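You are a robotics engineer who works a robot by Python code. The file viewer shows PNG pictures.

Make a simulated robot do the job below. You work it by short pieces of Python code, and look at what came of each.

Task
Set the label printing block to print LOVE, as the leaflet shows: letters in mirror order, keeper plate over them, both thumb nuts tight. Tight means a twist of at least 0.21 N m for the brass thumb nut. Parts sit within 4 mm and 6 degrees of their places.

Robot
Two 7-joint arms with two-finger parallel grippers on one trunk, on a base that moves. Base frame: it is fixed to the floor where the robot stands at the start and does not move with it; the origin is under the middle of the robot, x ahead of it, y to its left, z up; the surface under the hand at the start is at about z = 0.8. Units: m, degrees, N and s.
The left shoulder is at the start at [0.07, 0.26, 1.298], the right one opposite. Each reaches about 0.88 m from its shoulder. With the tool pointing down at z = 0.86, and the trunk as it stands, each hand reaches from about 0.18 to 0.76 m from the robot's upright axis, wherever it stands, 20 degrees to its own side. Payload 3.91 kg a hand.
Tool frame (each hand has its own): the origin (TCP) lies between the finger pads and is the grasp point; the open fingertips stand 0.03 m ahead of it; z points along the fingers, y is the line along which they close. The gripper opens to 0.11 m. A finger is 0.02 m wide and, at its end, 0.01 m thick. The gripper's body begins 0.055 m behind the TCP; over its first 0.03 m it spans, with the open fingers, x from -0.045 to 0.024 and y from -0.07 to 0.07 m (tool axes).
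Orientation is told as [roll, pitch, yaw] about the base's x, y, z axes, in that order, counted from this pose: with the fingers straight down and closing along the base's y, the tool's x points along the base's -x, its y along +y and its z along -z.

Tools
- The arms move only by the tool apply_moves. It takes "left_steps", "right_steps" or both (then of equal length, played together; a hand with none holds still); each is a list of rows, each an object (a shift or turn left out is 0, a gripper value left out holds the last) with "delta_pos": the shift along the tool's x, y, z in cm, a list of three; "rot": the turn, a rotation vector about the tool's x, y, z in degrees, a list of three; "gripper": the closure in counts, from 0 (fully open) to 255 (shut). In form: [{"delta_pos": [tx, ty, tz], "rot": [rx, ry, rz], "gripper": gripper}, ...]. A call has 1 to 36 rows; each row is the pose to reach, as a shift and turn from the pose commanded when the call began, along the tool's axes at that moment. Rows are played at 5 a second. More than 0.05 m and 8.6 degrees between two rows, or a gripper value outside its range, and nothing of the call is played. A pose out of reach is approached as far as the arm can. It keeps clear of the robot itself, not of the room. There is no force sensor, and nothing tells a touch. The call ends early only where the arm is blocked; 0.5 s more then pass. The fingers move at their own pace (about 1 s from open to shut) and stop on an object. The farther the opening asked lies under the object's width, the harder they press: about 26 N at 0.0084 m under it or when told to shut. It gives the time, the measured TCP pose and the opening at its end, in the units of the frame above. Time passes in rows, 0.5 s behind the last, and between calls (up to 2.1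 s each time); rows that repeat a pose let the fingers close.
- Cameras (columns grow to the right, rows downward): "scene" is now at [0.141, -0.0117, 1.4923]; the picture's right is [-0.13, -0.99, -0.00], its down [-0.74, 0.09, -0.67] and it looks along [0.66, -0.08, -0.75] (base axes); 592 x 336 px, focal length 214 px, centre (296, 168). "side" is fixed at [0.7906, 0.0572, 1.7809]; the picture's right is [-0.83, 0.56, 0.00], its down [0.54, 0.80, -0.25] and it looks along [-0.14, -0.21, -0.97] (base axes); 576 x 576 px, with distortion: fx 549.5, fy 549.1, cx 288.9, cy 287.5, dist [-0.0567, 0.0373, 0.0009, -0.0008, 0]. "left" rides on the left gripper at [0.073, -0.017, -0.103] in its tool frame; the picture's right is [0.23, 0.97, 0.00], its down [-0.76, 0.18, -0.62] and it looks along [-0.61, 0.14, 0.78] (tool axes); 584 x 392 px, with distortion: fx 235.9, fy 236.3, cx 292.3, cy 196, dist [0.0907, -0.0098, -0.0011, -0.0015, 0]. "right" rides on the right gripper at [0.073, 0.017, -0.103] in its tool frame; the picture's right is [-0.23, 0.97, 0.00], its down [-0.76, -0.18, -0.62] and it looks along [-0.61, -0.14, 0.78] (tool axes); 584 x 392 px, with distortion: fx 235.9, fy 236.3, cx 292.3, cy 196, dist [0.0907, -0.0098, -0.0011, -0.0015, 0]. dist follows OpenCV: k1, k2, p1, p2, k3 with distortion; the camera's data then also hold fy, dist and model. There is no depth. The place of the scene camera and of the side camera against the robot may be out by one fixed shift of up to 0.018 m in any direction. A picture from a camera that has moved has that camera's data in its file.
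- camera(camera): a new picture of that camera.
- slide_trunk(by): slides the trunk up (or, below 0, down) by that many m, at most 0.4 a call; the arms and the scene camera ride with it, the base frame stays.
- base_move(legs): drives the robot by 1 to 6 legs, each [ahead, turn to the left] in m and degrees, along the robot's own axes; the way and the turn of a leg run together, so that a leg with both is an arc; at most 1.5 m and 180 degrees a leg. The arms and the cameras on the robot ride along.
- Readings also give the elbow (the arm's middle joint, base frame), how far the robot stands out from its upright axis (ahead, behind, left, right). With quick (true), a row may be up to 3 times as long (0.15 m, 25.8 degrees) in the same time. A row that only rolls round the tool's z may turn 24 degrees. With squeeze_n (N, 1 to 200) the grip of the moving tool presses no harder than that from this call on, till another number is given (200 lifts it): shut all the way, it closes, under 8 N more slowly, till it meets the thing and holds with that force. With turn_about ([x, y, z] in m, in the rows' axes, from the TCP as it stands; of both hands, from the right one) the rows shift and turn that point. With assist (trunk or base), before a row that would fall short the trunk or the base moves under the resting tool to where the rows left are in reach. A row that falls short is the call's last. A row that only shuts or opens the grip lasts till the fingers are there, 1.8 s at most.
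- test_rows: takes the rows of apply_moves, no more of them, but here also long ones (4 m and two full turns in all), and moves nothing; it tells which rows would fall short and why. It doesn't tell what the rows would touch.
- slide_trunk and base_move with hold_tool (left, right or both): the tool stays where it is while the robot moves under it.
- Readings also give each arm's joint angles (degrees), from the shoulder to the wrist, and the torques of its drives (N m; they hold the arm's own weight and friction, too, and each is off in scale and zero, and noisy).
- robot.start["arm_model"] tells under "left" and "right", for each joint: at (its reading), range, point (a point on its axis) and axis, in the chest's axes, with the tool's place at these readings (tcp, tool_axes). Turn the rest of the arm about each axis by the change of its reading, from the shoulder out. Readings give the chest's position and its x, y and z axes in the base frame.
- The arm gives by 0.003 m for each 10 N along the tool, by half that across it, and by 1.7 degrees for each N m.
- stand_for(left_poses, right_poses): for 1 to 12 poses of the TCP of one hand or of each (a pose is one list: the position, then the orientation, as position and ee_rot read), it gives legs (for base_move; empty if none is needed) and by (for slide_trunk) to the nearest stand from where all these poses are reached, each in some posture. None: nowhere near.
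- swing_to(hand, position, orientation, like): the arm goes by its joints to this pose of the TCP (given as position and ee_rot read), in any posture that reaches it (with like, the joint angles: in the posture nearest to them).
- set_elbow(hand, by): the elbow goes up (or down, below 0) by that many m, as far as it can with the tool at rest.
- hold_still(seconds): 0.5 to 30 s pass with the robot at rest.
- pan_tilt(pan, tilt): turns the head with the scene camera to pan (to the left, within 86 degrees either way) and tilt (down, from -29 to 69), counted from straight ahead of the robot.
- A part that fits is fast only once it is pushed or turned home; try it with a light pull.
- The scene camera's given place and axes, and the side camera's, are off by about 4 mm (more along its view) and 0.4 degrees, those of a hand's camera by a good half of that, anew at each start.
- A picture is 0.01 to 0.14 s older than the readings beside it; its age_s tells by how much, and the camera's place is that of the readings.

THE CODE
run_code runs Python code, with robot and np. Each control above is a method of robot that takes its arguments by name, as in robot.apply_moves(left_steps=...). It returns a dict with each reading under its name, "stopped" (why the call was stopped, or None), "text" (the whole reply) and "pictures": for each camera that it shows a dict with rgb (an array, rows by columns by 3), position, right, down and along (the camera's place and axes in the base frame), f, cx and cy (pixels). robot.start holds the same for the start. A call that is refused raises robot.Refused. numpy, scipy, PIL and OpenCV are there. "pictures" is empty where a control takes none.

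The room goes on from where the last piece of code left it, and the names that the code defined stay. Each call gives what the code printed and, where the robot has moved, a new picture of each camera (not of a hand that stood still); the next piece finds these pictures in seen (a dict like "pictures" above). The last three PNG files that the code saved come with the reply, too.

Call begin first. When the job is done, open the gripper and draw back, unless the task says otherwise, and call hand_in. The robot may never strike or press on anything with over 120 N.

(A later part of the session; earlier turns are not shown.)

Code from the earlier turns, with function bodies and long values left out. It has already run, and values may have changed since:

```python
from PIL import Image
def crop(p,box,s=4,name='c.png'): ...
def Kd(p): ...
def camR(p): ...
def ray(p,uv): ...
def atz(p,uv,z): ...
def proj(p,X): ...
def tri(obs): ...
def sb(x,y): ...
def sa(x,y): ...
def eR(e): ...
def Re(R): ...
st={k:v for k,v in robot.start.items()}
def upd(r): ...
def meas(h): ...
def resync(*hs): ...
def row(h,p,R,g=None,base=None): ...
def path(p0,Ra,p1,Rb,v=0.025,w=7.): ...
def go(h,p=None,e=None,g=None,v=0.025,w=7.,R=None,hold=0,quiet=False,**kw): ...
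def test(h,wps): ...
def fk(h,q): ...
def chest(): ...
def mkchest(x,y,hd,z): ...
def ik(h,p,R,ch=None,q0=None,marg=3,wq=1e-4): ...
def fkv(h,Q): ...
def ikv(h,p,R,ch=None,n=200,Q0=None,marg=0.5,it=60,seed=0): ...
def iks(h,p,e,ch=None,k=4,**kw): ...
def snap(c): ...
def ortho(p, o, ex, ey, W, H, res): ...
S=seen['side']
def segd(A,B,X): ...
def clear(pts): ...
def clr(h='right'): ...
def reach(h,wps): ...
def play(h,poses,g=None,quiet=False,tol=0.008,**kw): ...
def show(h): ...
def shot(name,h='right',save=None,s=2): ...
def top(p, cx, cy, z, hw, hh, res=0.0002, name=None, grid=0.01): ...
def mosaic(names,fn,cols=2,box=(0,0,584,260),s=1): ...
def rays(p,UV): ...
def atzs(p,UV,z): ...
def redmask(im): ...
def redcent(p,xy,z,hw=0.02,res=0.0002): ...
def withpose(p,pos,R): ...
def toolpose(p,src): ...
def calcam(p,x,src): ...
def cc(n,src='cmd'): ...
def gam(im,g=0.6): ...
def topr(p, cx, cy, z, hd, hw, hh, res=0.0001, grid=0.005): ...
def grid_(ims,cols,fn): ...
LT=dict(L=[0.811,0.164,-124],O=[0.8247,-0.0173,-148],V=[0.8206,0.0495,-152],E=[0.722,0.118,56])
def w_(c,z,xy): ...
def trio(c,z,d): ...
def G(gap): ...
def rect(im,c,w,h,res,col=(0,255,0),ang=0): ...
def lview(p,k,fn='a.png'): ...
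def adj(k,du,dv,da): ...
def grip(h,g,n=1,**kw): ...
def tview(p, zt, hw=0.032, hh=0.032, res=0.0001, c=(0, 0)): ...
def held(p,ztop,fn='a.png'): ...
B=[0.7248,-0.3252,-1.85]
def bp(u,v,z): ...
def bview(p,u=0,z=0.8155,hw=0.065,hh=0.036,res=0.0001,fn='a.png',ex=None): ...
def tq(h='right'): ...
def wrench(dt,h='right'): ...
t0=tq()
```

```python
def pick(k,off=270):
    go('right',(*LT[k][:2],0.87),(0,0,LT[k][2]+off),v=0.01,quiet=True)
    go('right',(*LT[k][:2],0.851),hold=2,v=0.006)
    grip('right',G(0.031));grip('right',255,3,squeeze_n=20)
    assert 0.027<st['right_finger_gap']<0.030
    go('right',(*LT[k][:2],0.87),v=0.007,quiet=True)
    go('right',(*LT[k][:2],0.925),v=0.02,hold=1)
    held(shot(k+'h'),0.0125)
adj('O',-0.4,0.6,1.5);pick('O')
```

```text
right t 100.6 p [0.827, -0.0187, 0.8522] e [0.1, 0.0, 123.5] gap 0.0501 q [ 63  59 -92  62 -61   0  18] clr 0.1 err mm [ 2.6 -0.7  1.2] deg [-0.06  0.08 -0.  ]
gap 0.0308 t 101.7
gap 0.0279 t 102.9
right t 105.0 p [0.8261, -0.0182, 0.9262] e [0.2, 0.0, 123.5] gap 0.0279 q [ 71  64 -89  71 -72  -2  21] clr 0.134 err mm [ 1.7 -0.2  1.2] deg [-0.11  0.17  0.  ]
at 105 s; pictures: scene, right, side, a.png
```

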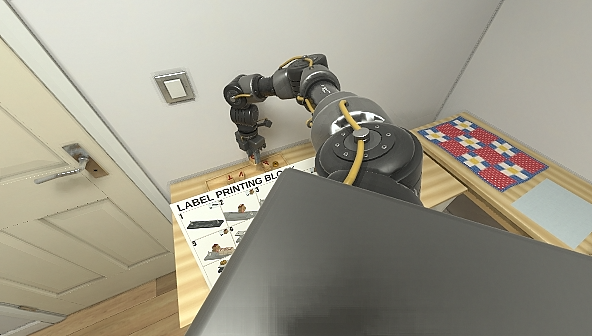

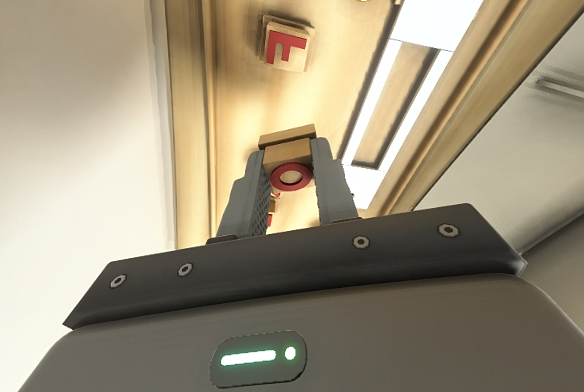

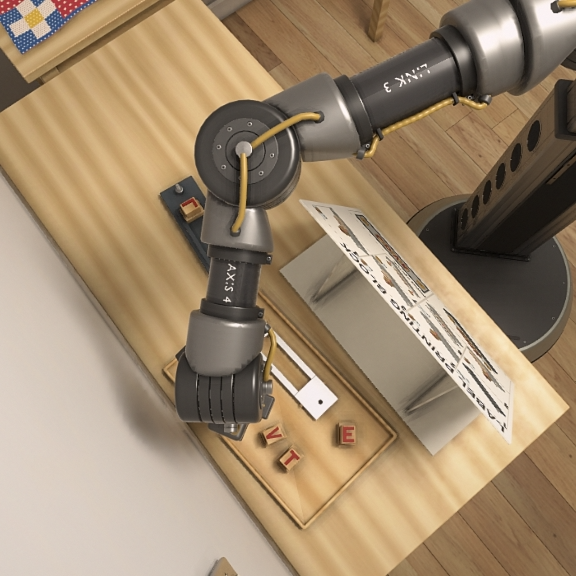

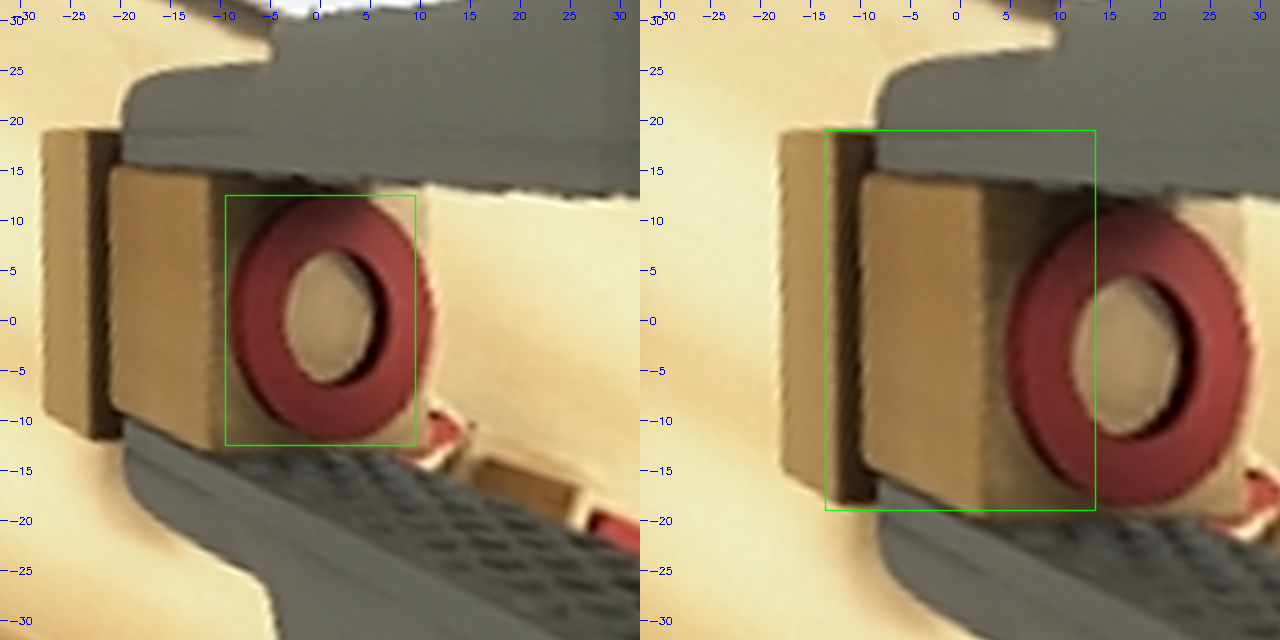

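```python
def carry(u,k,yaw=B[2]+270-0.3):
    go('right',(0.77,-0.25,0.93),(0,0,(yaw-20) if yaw>180 else yaw),w=8,quiet=True)
    go('right',bp(u,0,0.92),(0,0,yaw),quiet=True)
    go('right',bp(u,0,0.90),v=0.012,hold=2,quiet=True)
    bview(shot(k+'a'),u-20,fn='b.png')
carry(10.5,'O')
```

```text
at 111 s; pictures: scene, right, side, b.png
```

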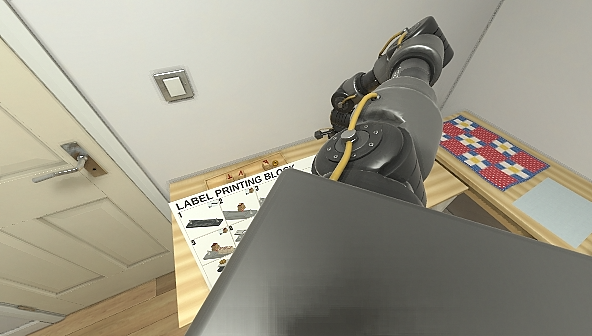

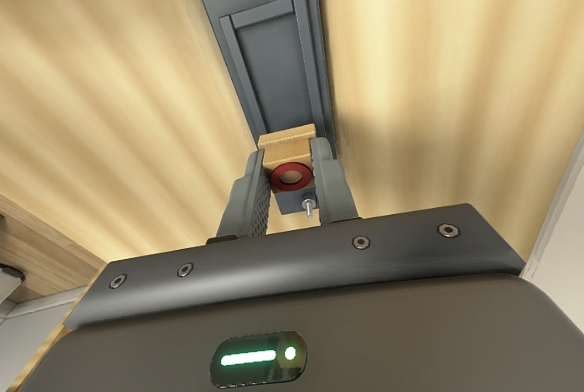

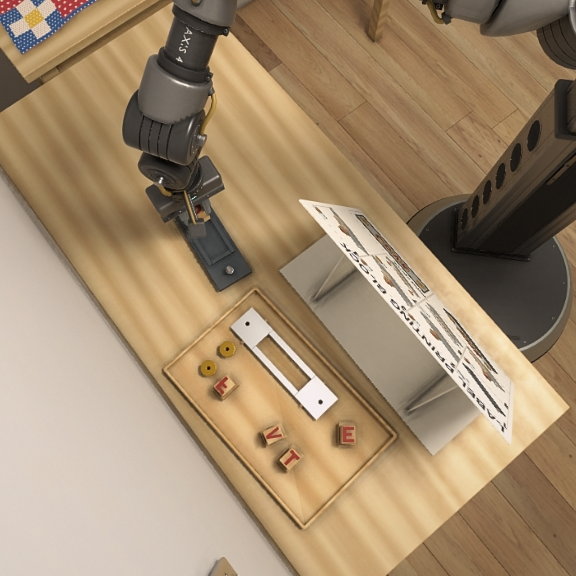

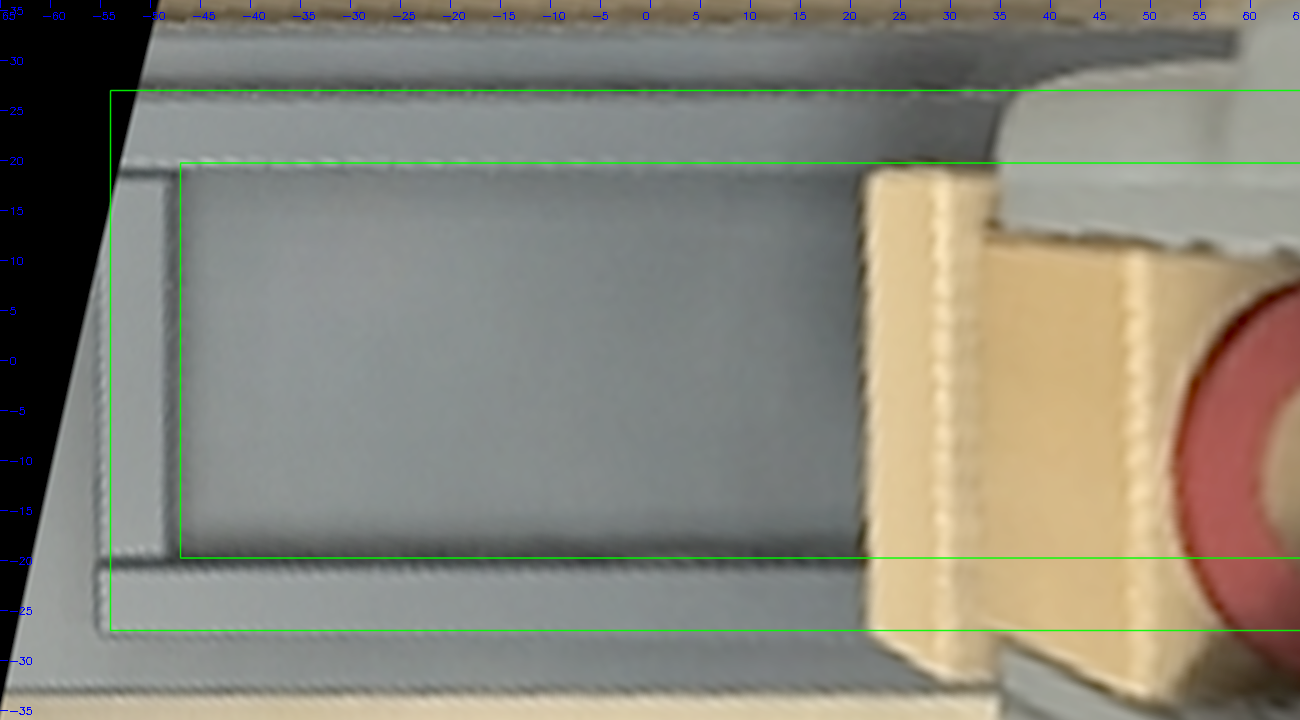

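```python
def hover(u,v,k,z=0.8665,**kw):
    go('right',bp(u,v,z),v=0.006,hold=3,**kw)
    im=bview(shot(k),u-20,fn=None);Image.fromarray(im).save('a.png')
hover(10.5,0,'Ob')
```

```text
right t 112.9 p [0.727, -0.3378, 0.8681] e [0.2, -0.2, -92.1] gap 0.0279 q [  57   97 -114   85  -33    8 -138] clr 0.128 err mm [ 2.5 -2.1  1.6] deg [-0.21 -0.19  0.05]
at 113 s; pictures: scene, right, side, a.png
```

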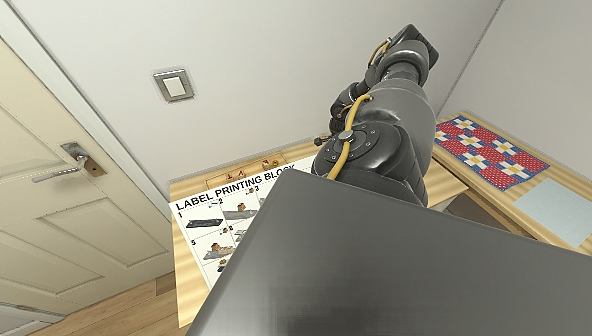

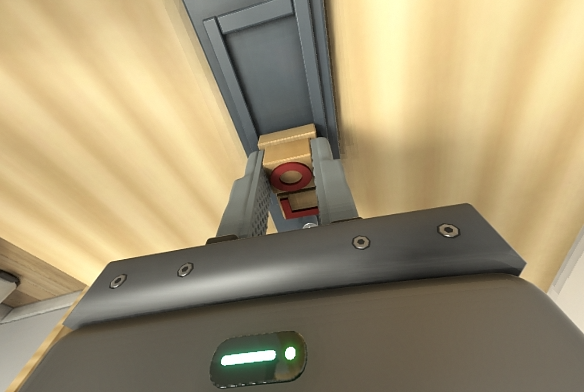

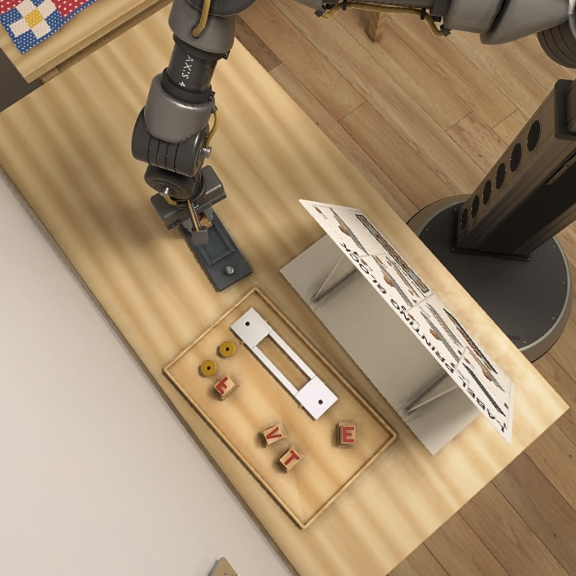

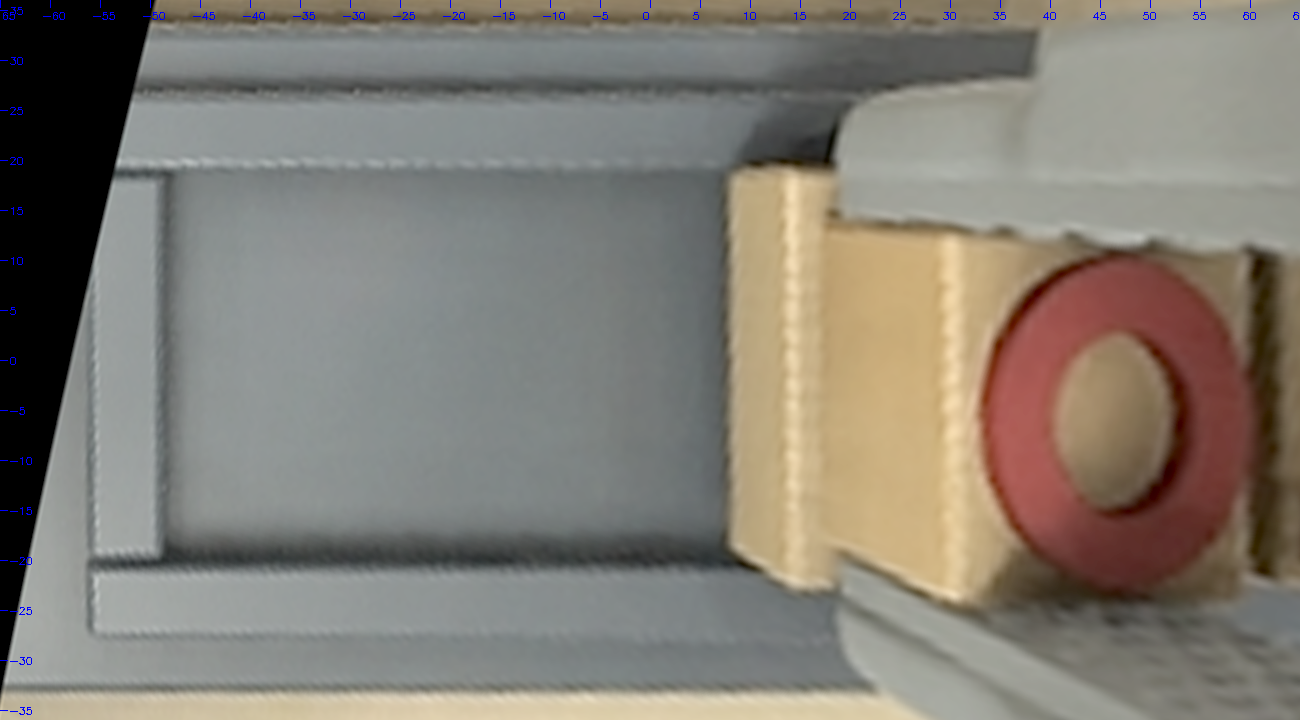

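```python
def insert(u,v,k,zs=(0.864,0.862,0.860,0.8585,0.857)):
    go('right',bp(u,v,0.8665),hold=1,quiet=True);t0=tq()
    for z in zs:
        go('right',bp(u,v,z),hold=1,quiet=True);w=wrench(tq()-t0);print(z,st['right_position'],st['right_ee_rot'],w.round(1))
        if w[2]>5: break
    im=bview(shot(k),u-20,fn=None);Image.fromarray(im).save('a.png')
insert(10.0,-0.7,'Oc')
```

```text
0.864 [0.7262, -0.3366, 0.8648] [0.2, -0.2, -92.1] [-1.6  0.4  2.5]
0.862 [0.7267, -0.3374, 0.8621] [0.2, -0.2, -92.1] [-1.   0.2 -0.9]
0.86 [0.7258, -0.3364, 0.8608] [0.2, -0.2, -92.1] [-0.9 -0.5 -0.2]
0.8585 [0.7258, -0.3365, 0.8607] [0.2, -0.2, -92.1] [ 0.6 -0.5  1. ]
0.857 [0.7258, -0.3365, 0.8606] [0.2, -0.2, -92.1] [-0.9  0.4  7.6]
at 116 s; pictures: scene, right, side, a.png
```

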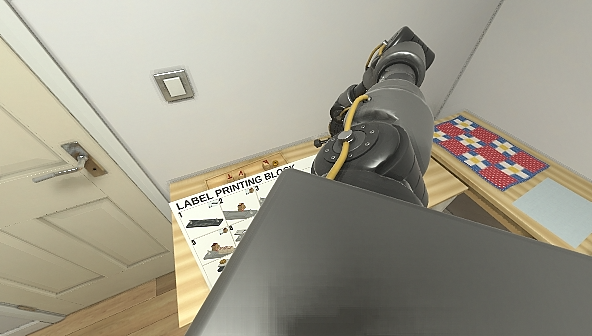

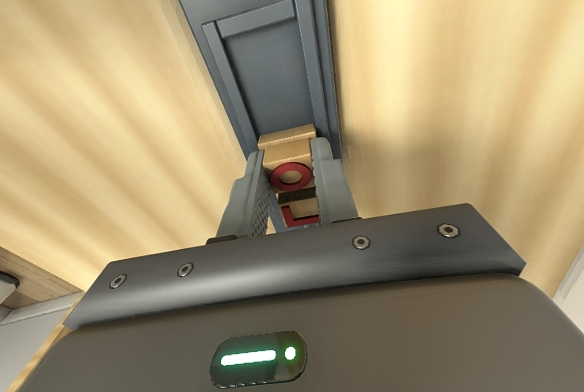

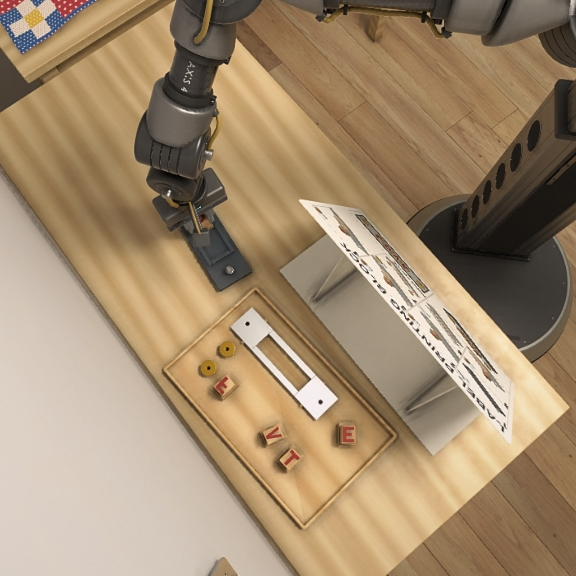

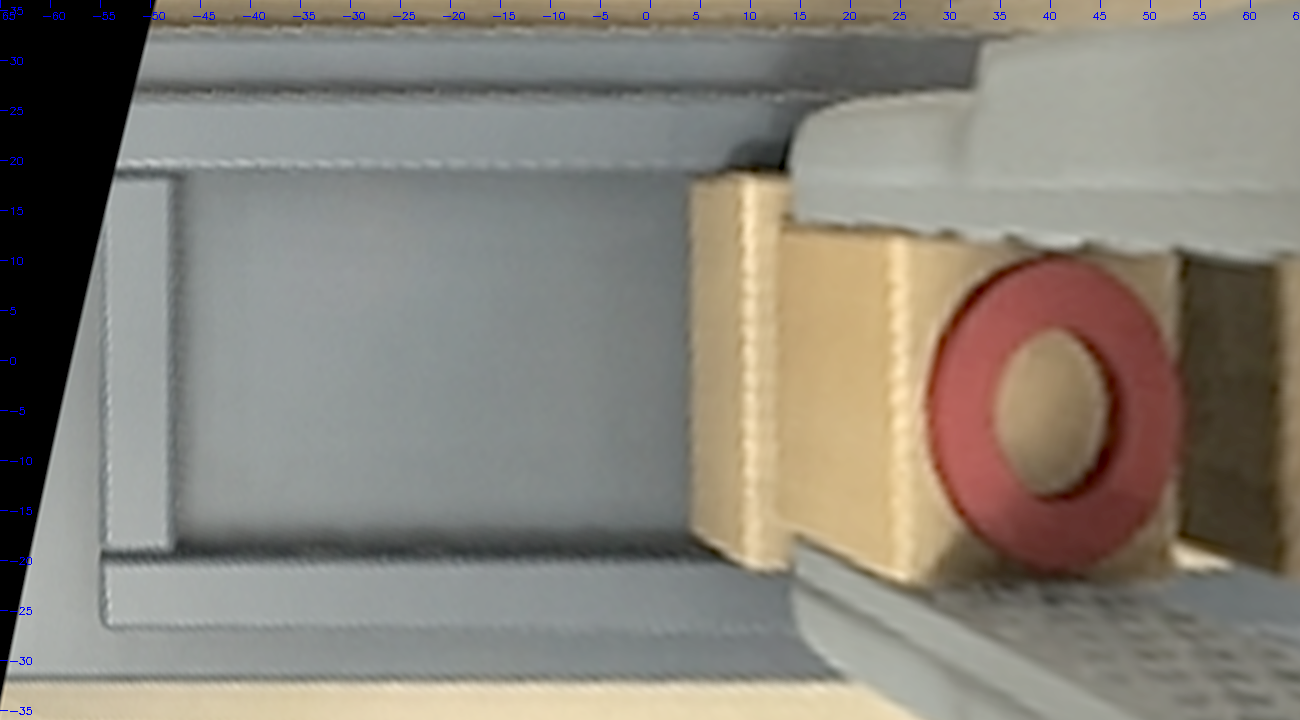

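```python
def slide(u0,us,v,z=0.860):
    go('right',bp(u0,v,z),hold=1,quiet=True);t0=tq()
    for u in us:
        go('right',bp(u,v,z),hold=1,quiet=True);w=wrench(tq()-t0);print(u,st['right_position'],st['right_ee_rot'],w.round(1),(tq()-t0)[4:].round(2))
        if abs(w[1])>3.5: break
    return u
slide(10,(12,13,14,15,16),-0.7)
```

```text
12 [0.7249, -0.3375, 0.8616] [0.1, -0.1, -92.0] [-1.1  1.3  4.9] [-0.12  0.07  0.02]
13 [0.7257, -0.34, 0.8605] [0.1, -0.2, -92.0] [-0.8  1.3  2. ] [-0.02  0.13  0.01]
14 [0.7244, -0.3401, 0.8606] [0.1, -0.1, -92.0] [-0.4  1.8  2.9] [-0.24  0.18  0.08]
15 [0.7244, -0.3402, 0.8606] [0.1, -0.1, -92.0] [-1.   3.4  5.3] [-0.49 -0.15  0.05]
16 [0.7243, -0.3404, 0.8607] [0.3, 0.1, -92.0] [1.2 4.7 1.1] [-0.99 -0.23  0.07]
at 119 s; pictures: scene, right, side
```

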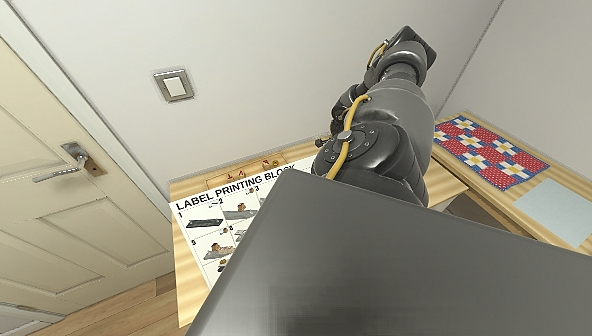

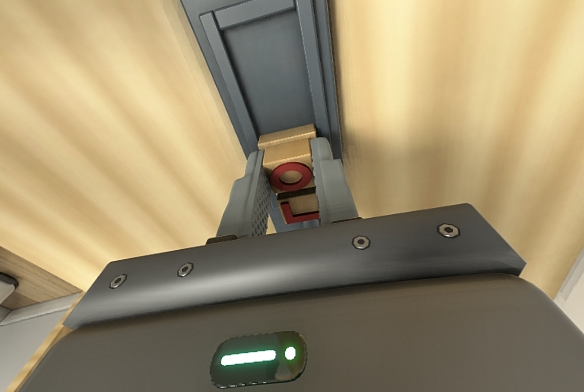

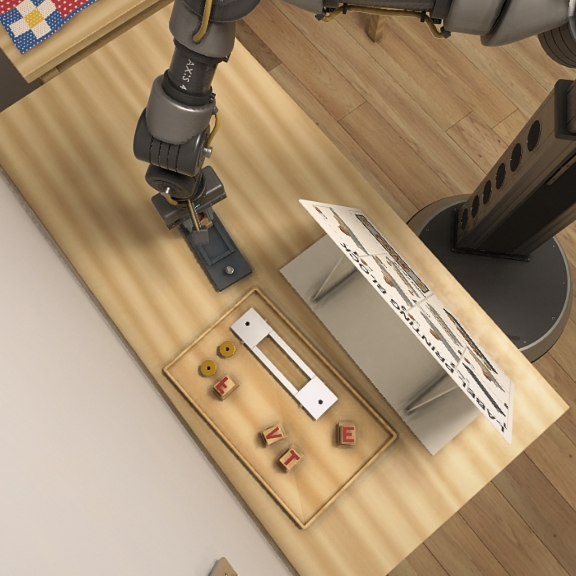

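```python
def release(u,v,k,z=0.8595):
    go('right',bp(u,v,z),hold=1,quiet=True)
    grip('right',G(0.046),2)
    go('right',bp(u,v,0.885),v=0.01,quiet=True)
    go('right',bp(u,v,0.90),hold=2,quiet=True)
    bview(shot(k),0,z=0.823,fn='b.png');
    go('right',bp(u,v,0.925),g=G(0.05),quiet=True)
def above(k,off=270):
    go('right',(0.78,-0.22,0.93),(0,0,180),w=8.4,quiet=True)
    go('right',(0.79,-0.05,0.93),(0,0,(LT[k][2]+off)%360),w=8.4,quiet=True)
    go('right',(*LT[k][:2],0.92),(0,0,LT[k][2]+off),w=8.4)
    go('right',(*LT[k][:2],0.88),hold=4,v=0.015)
    lview(shot(k+'0'),k)
release(13.6,-0.7,'Od');above('V')
```

```text
gap 0.0458 t 120.7
right t 130.6 p [0.8208, 0.0483, 0.9212] e [0.1, 0.1, 81.3] gap 0.0501 q [ 74  56 -89  68 -75  -4  68] clr 0.12 err mm [-0.2 -1.4  1.2] deg [-0.08  0.11  0.3 ]
right t 132.1 p [0.8219, 0.0493, 0.8812] e [0.1, 0.1, 81.1] gap 0.0501 q [ 69  54 -90  63 -70  -3  65] clr 0.101 err mm [ 0.9 -0.4  1.2] deg [-0.08  0.11  0.1 ]
at 132 s; pictures: scene, right, side, b.png, a.png
```

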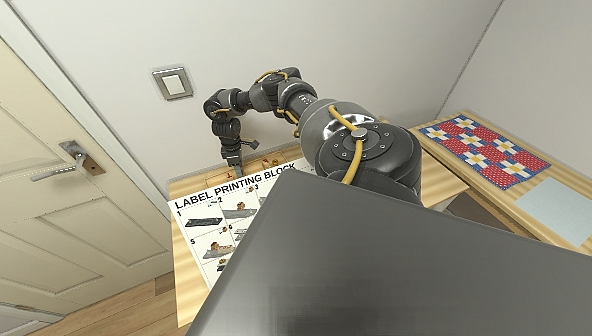

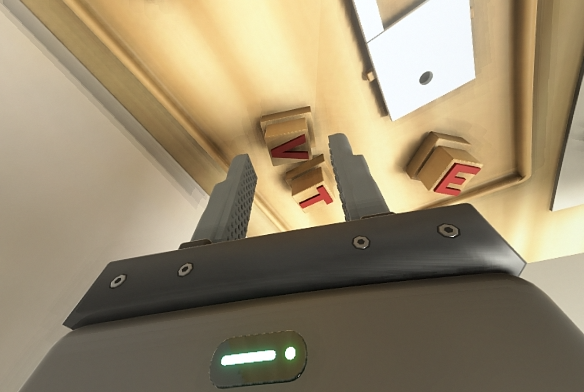

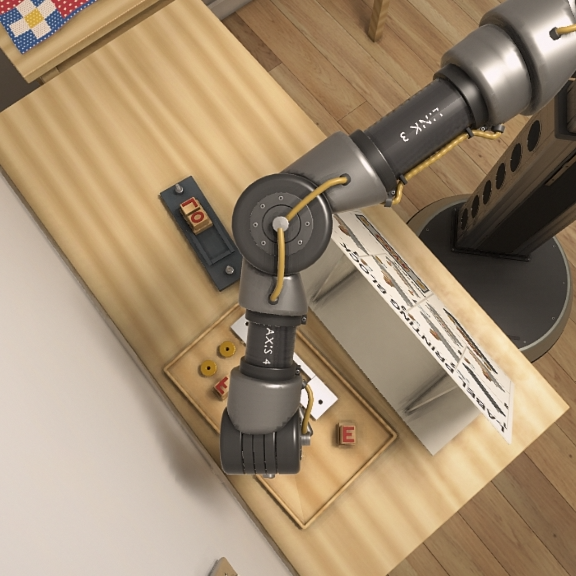

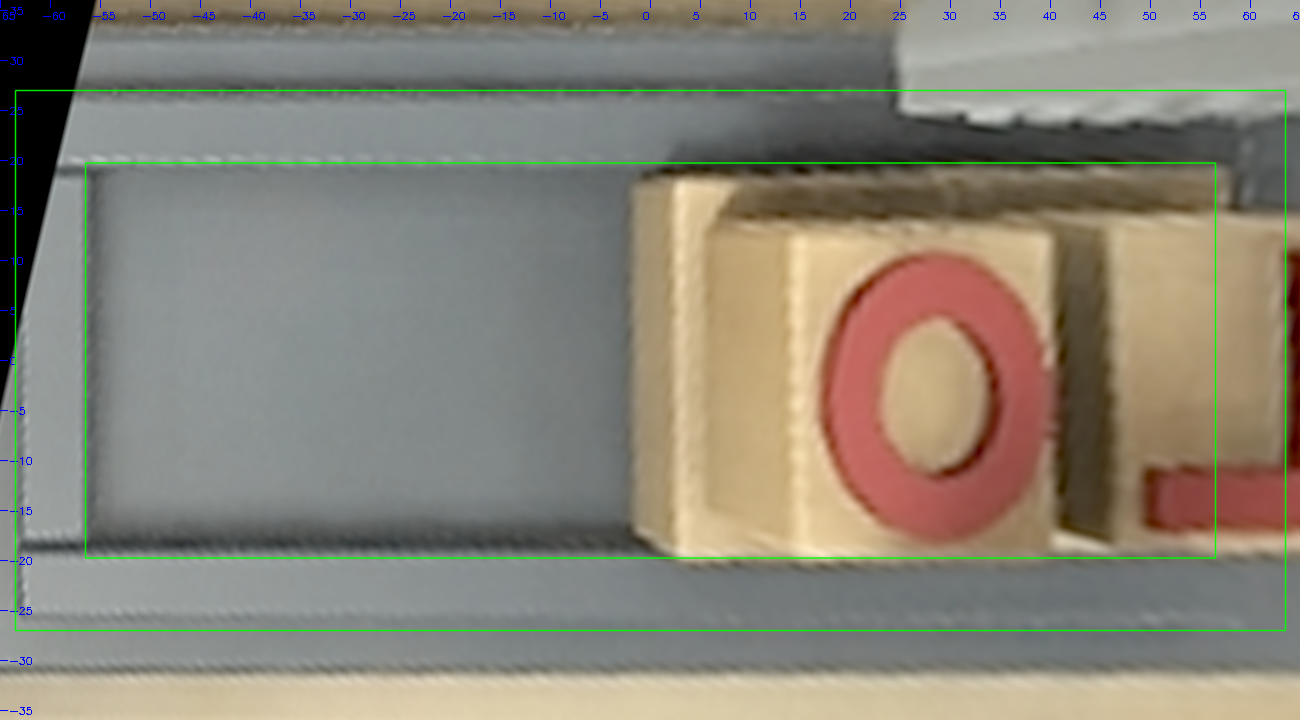

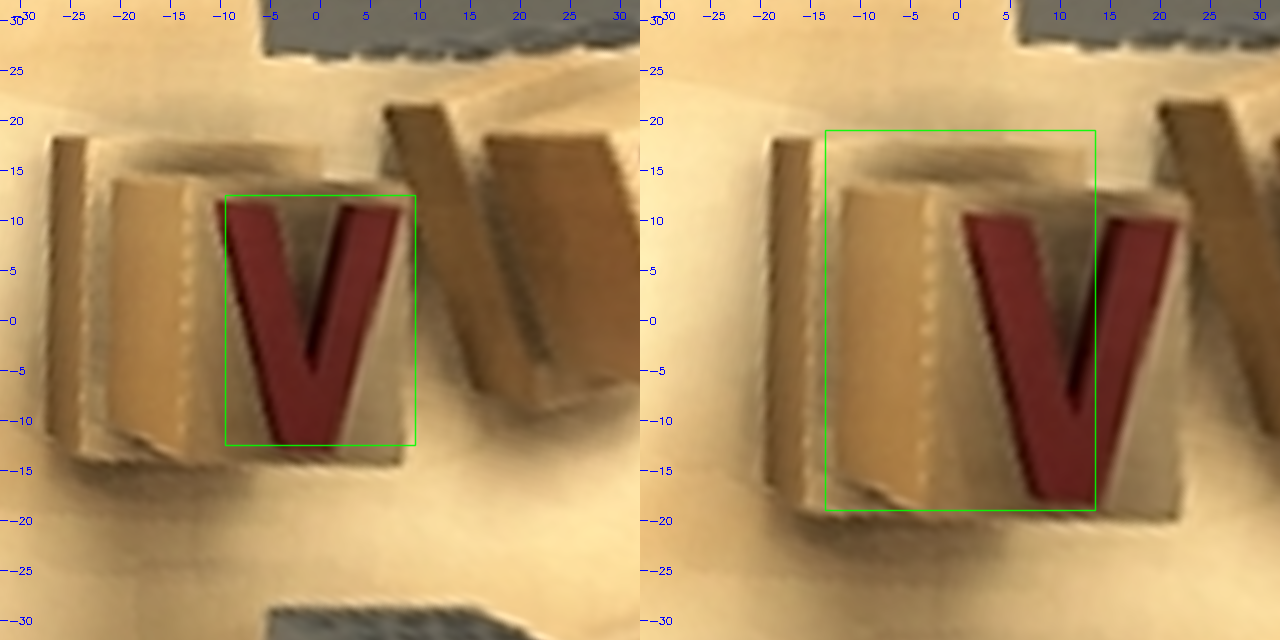

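```python
adj('V',-0.5,-0.7,-0.7);pick('V');import shutil;shutil.copy('a.png','c.png')
go('right',(0.79,-0.05,0.93),(0,0,170),w=8.4,quiet=True)
carry(-17.5,'V');hover(-17.5,-0.5,'Vb',z=0.8675);print(st['robot x, y, heading'],st['chest position'])
```

```text
right t 134.2 p [0.8232, 0.047, 0.8513] e [0.1, 0.2, 80.6] gap 0.0501 q [ 66  52 -90  58 -66  -2  64] clr 0.086 err mm [ 1.5 -2.1  0.3] deg [-0.18  0.13  0.3 ]
gap 0.0311 t 135.4
gap 0.0283 t 136.4
right t 138.4 p [0.8229, 0.0485, 0.9255] e [0.2, 0.2, 80.6] gap 0.0283 q [ 74  56 -90  68 -75  -3  68] clr 0.122 err mm [ 1.2 -0.6  0.5] deg [-0.16  0.23  0.3 ]
right t 147.8 p [0.7265, -0.3091, 0.87] e [0.2, -0.2, -92.1] gap 0.0283 q [  63   97 -114   89  -39    4 -136] clr 0.111 err mm [ 1.6 -1.4  2.5] deg [-0.21 -0.19  0.05]
[0.0788, 0.0178, 48.3] [0.0746, 0.0197, 1.318]
at 148 s; pictures: scene, right, side, c.png, b.png, a.png
```

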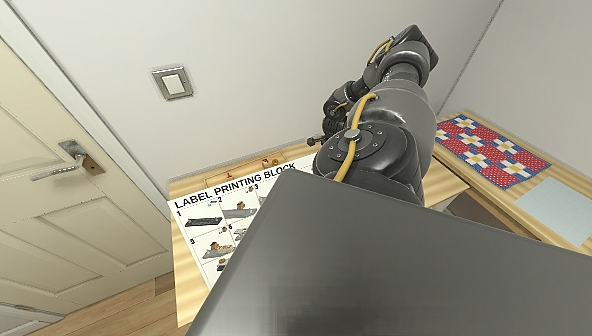

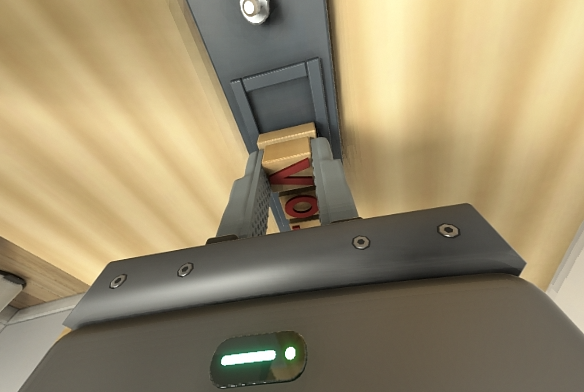

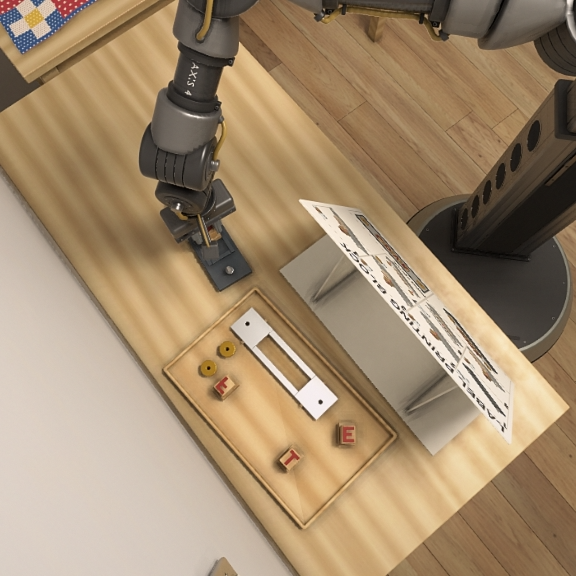

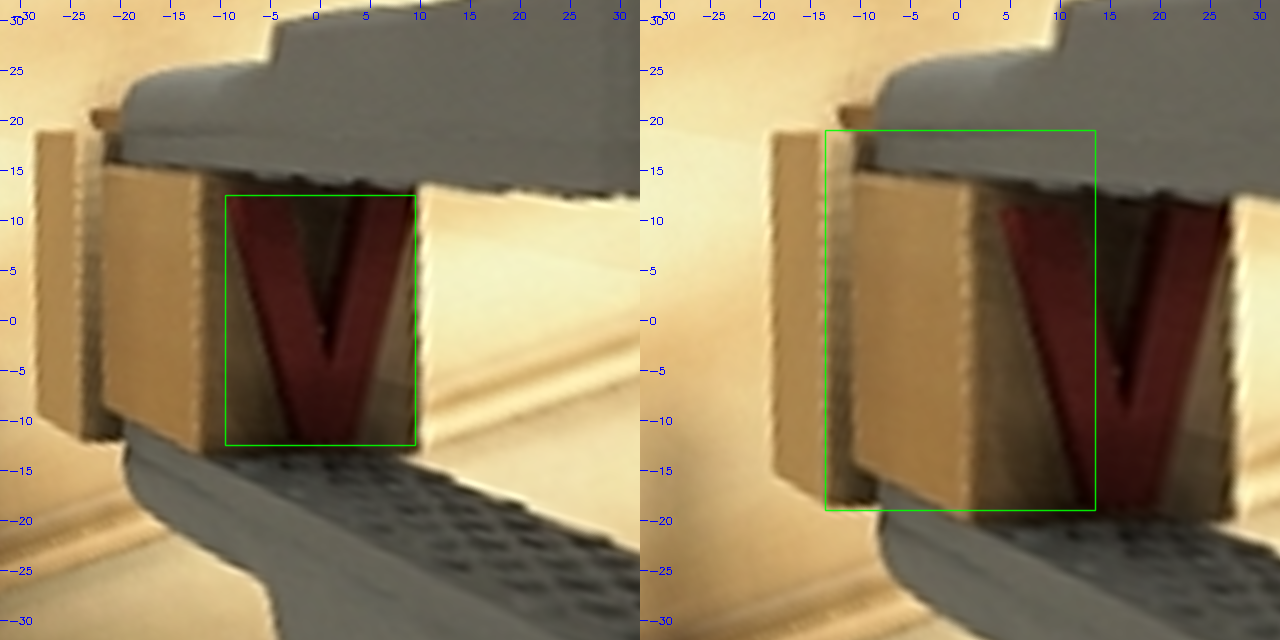

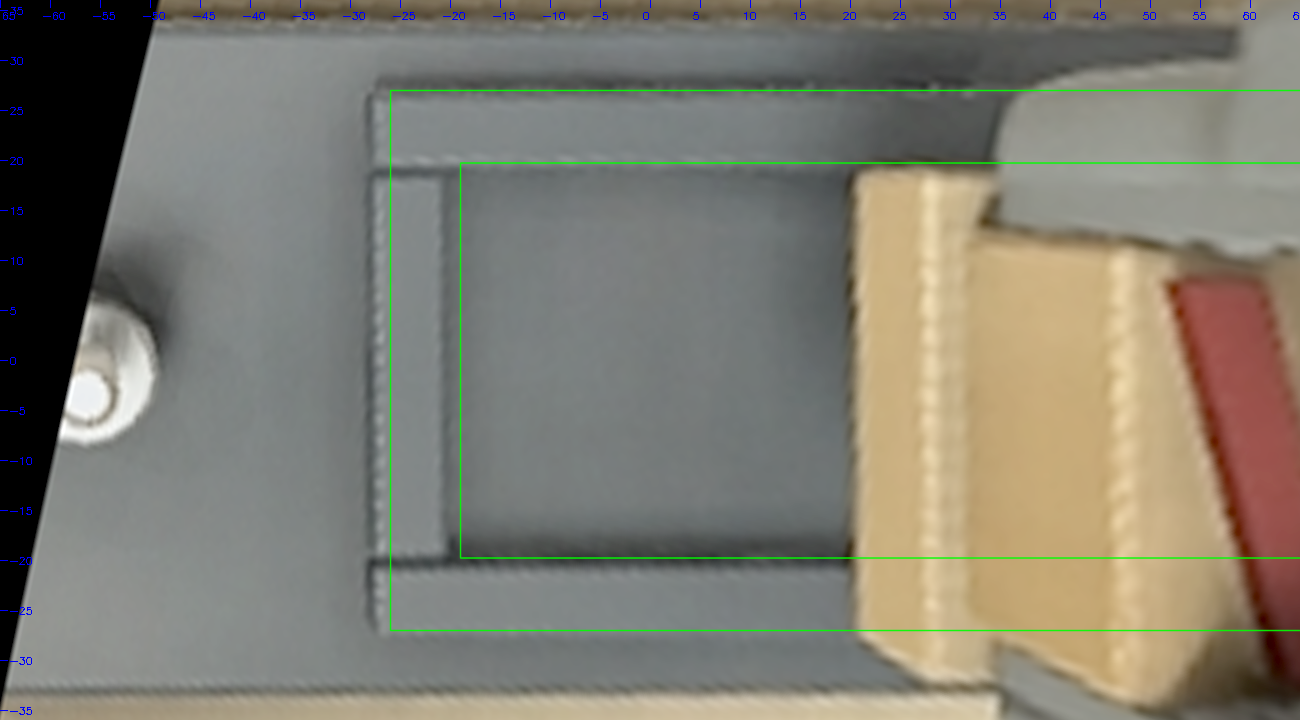

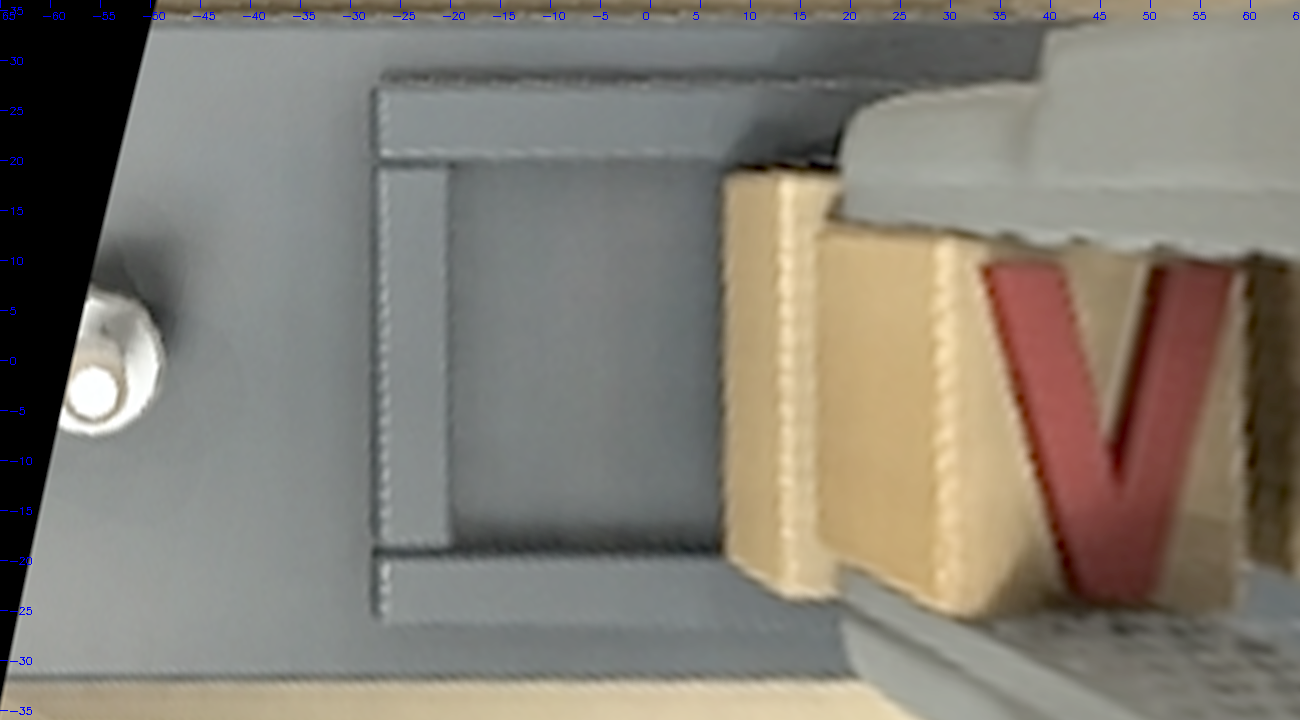

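```python
insert(-17.5,0.2,'Vc')
if st['right_position'][2]<0.8622:
    slide(-17.5,(-15,-14,-13,-12,-11,-10),0.2)
```

```text
0.864 [0.7273, -0.3096, 0.8646] [0.1, -0.2, -92.1] [ 1.  -0.2 -0. ]
0.862 [0.727, -0.3092, 0.8633] [0.1, -0.2, -92.1] [ 1.5 -0.1 -0.1]
0.86 [0.7279, -0.3092, 0.8622] [0.1, -0.2, -92.1] [-0.   0.1  2.8]
0.8585 [0.7266, -0.309, 0.8611] [0.2, -0.2, -92.1] [0.5 0.3 4.9]
0.857 [0.7266, -0.309, 0.861] [0.2, -0.1, -92.1] [ 1.4 -0.1  7.4]
-15 [0.7283, -0.3117, 0.8604] [0.1, -0.2, -92.1] [-1.   0.2 -0.4] [ 0.26 -0.06  0.03]
-14 [0.7271, -0.3125, 0.8607] [0.2, -0.2, -92.1] [ 0.7 -0.1 -2.9] [0.05 0.   0.07]
-13 [0.7266, -0.3135, 0.8615] [0.2, -0.2, -92.1] [ 0.5 -0.9 -2.5] [ 0.1  -0.05  0.  ]
-12 [0.7266, -0.314, 0.8613] [0.2, -0.1, -92.1] [-0.   0.8 -0.5] [-0.03 -0.15  0.04]
-11 [0.7268, -0.3133, 0.8612] [0.1, 0.2, -92.0] [ 1.1  3.4 -1.3] [-0.56 -0.29 -0.05]
-10 [0.727, -0.3135, 0.8613] [-0.1, 0.1, -91.9] [-2.5  5.3  3.2] [-0.67 -0.61  0.01]
at 155 s; pictures: scene, right, side, a.png
```

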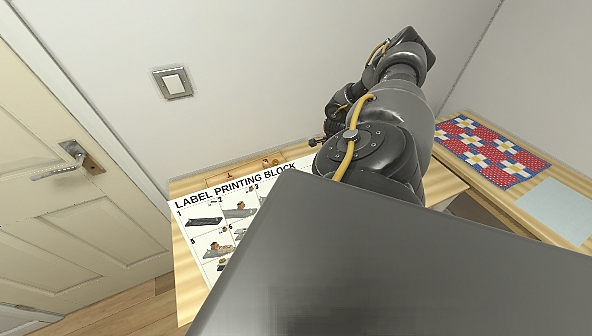

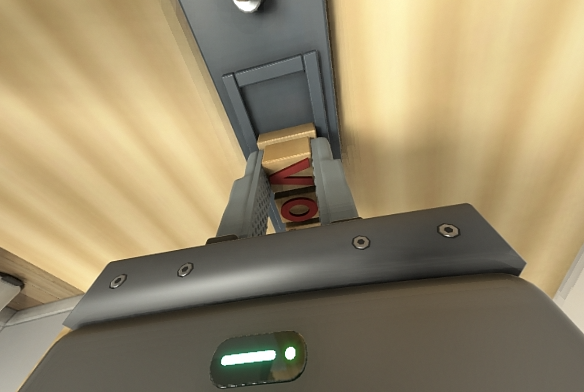

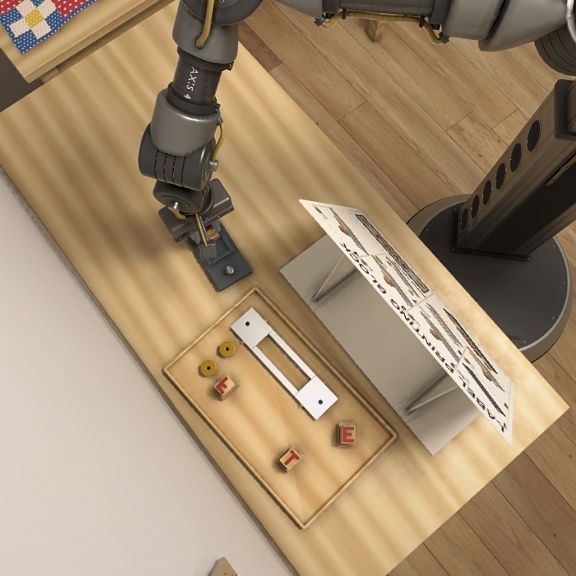

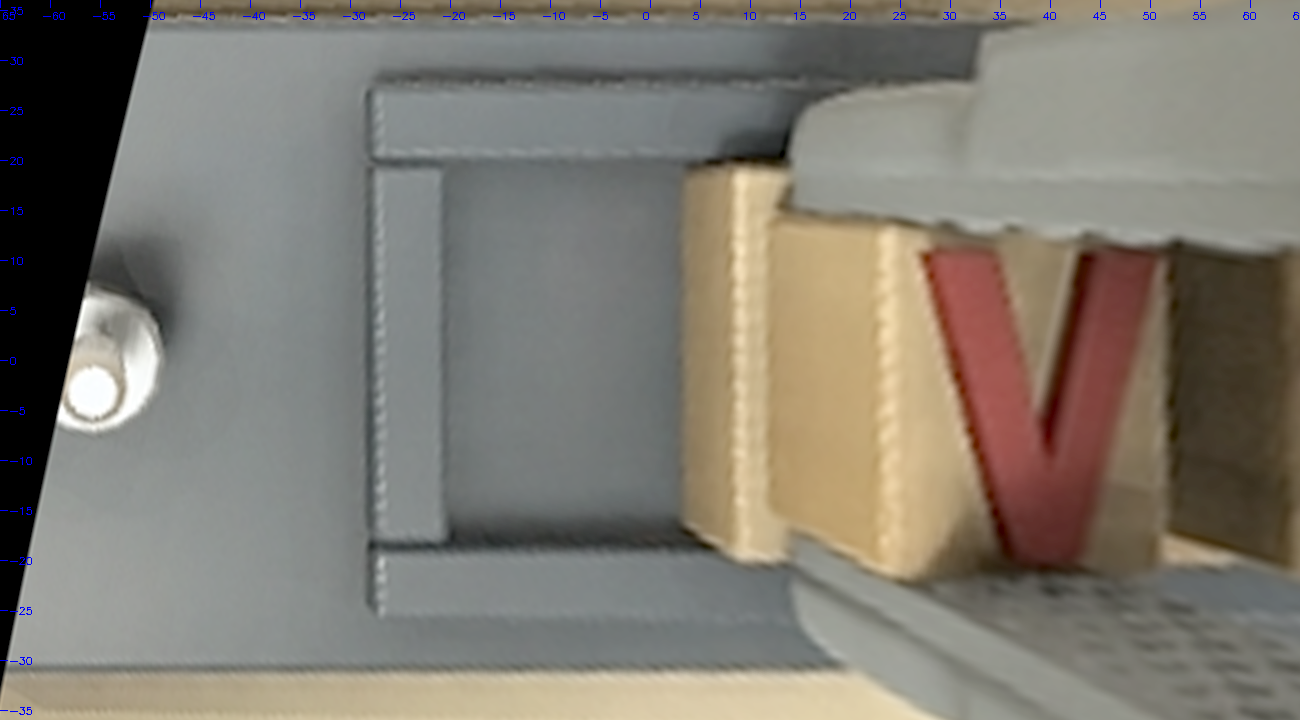

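```python
release(-12.3,0.2,'Vd')
print(LT['E'],atz(S,(407,410),0.805))
test('right',[((0.78,-0.22,0.93),(0,0,230)),((0.77,0.0,0.93),(0,0,270)),((0.75,0.11,0.93),(0,0,300)),((*LT['E'][:2],0.92),(0,0,326)),((*LT['E'][:2],0.851),(0,0,326))])
```

```text
gap 0.0462 t 156.0
[np.float64(0.7189536943788641), np.float64(0.1188485411378572), 56] [0.6033 0.1477 0.805 ]
every row is in reach
at 159 s; pictures: scene, right, side, b.png
```

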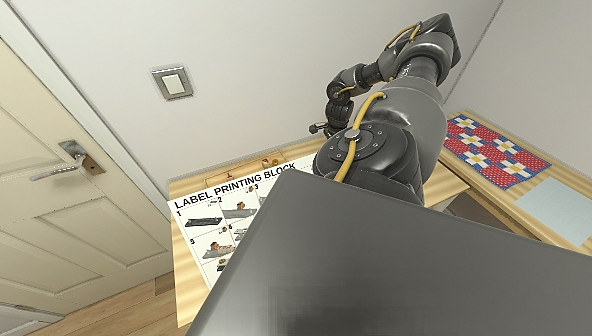

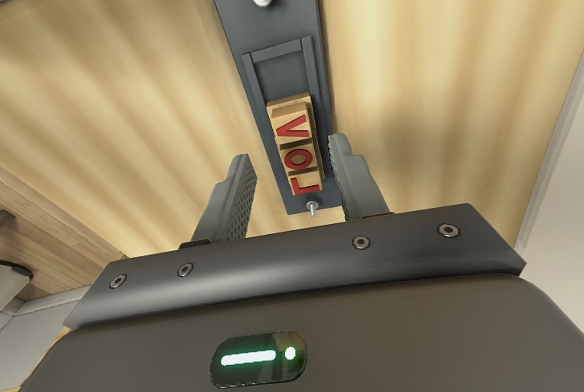

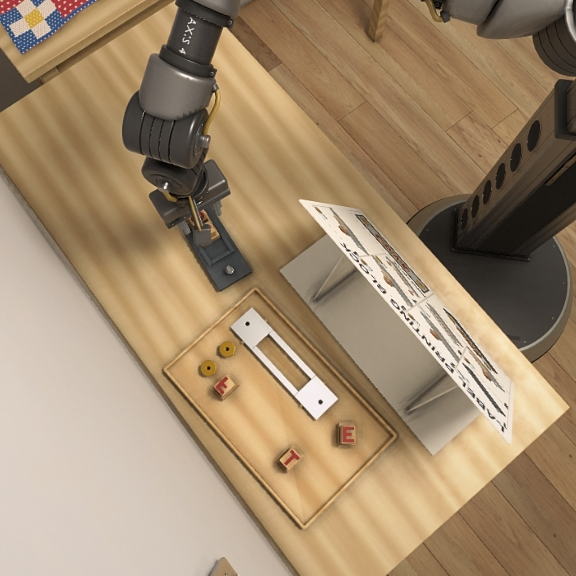

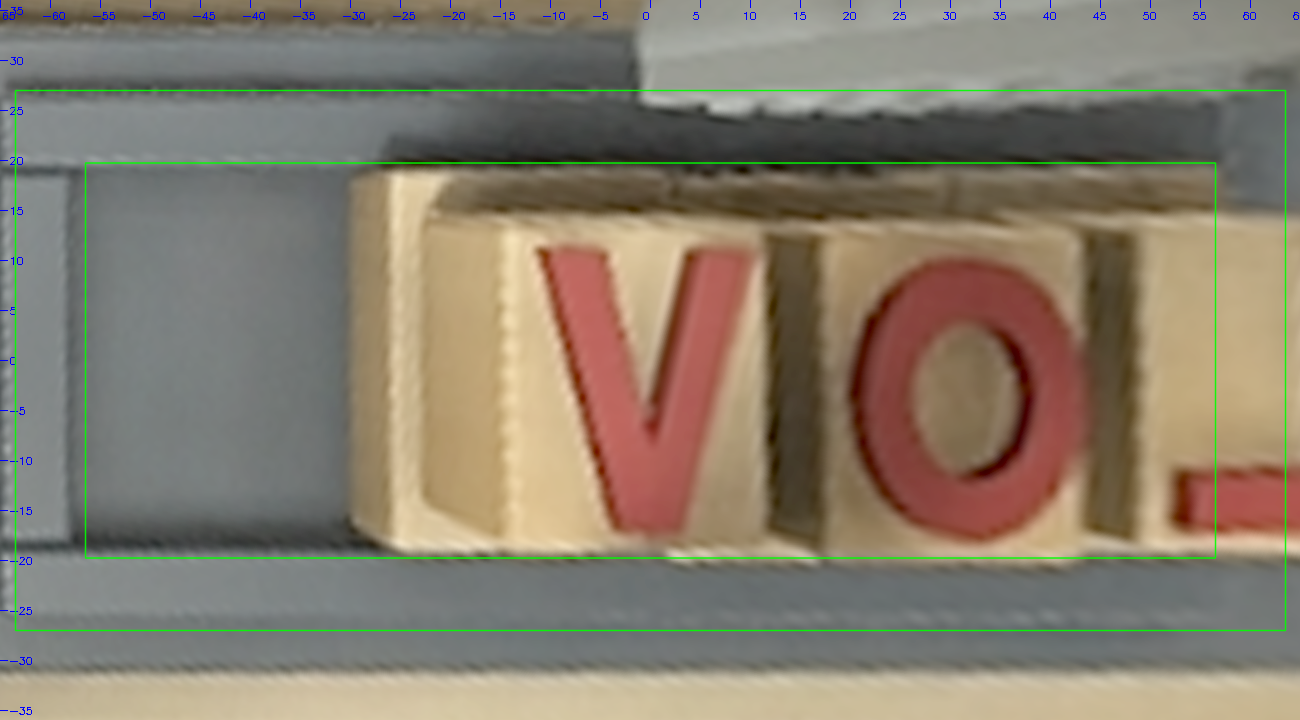

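```python
go('right',(0.78,-0.22,0.93),(0,0,250),quiet=True);go('right',(0.77,0.0,0.93),(0,0,270),quiet=True);go('right',(0.75,0.11,0.93),(0,0,300))
go('right',(*LT['E'][:2],0.92),(0,0,326))
go('right',(*LT['E'][:2],0.88),hold=4,v=0.015)
lview(shot('E0'),'E')
```

```text
right t 164.2 p [0.7509, 0.1089, 0.9304] e [-0.2, -0.2, -59.9] gap 0.0501 q [  78   53  -95   83  -74   -6 -132] clr 0.113 err mm [ 0.9 -1.1  0.4] deg [-0.27  0.07  0.1 ]
right t 165.4 p [0.7198, 0.1181, 0.9201] e [-0.2, -0.2, -33.6] gap 0.0501 q [  77   52  -98   90  -73   -8 -151] clr 0.082 err mm [ 0.8 -0.7  0.1] deg [-0.28 -0.05  0.4 ]
right t 166.9 p [0.7203, 0.1175, 0.8805] e [-0.2, -0.2, -33.9] gap 0.0501 q [  75   50 -101   86  -67   -8 -153] clr 0.087 err mm [ 1.3 -1.3  0.5] deg [-0.28 -0.05  0.1 ]
at 167 s; pictures: scene, right, side, a.png
```

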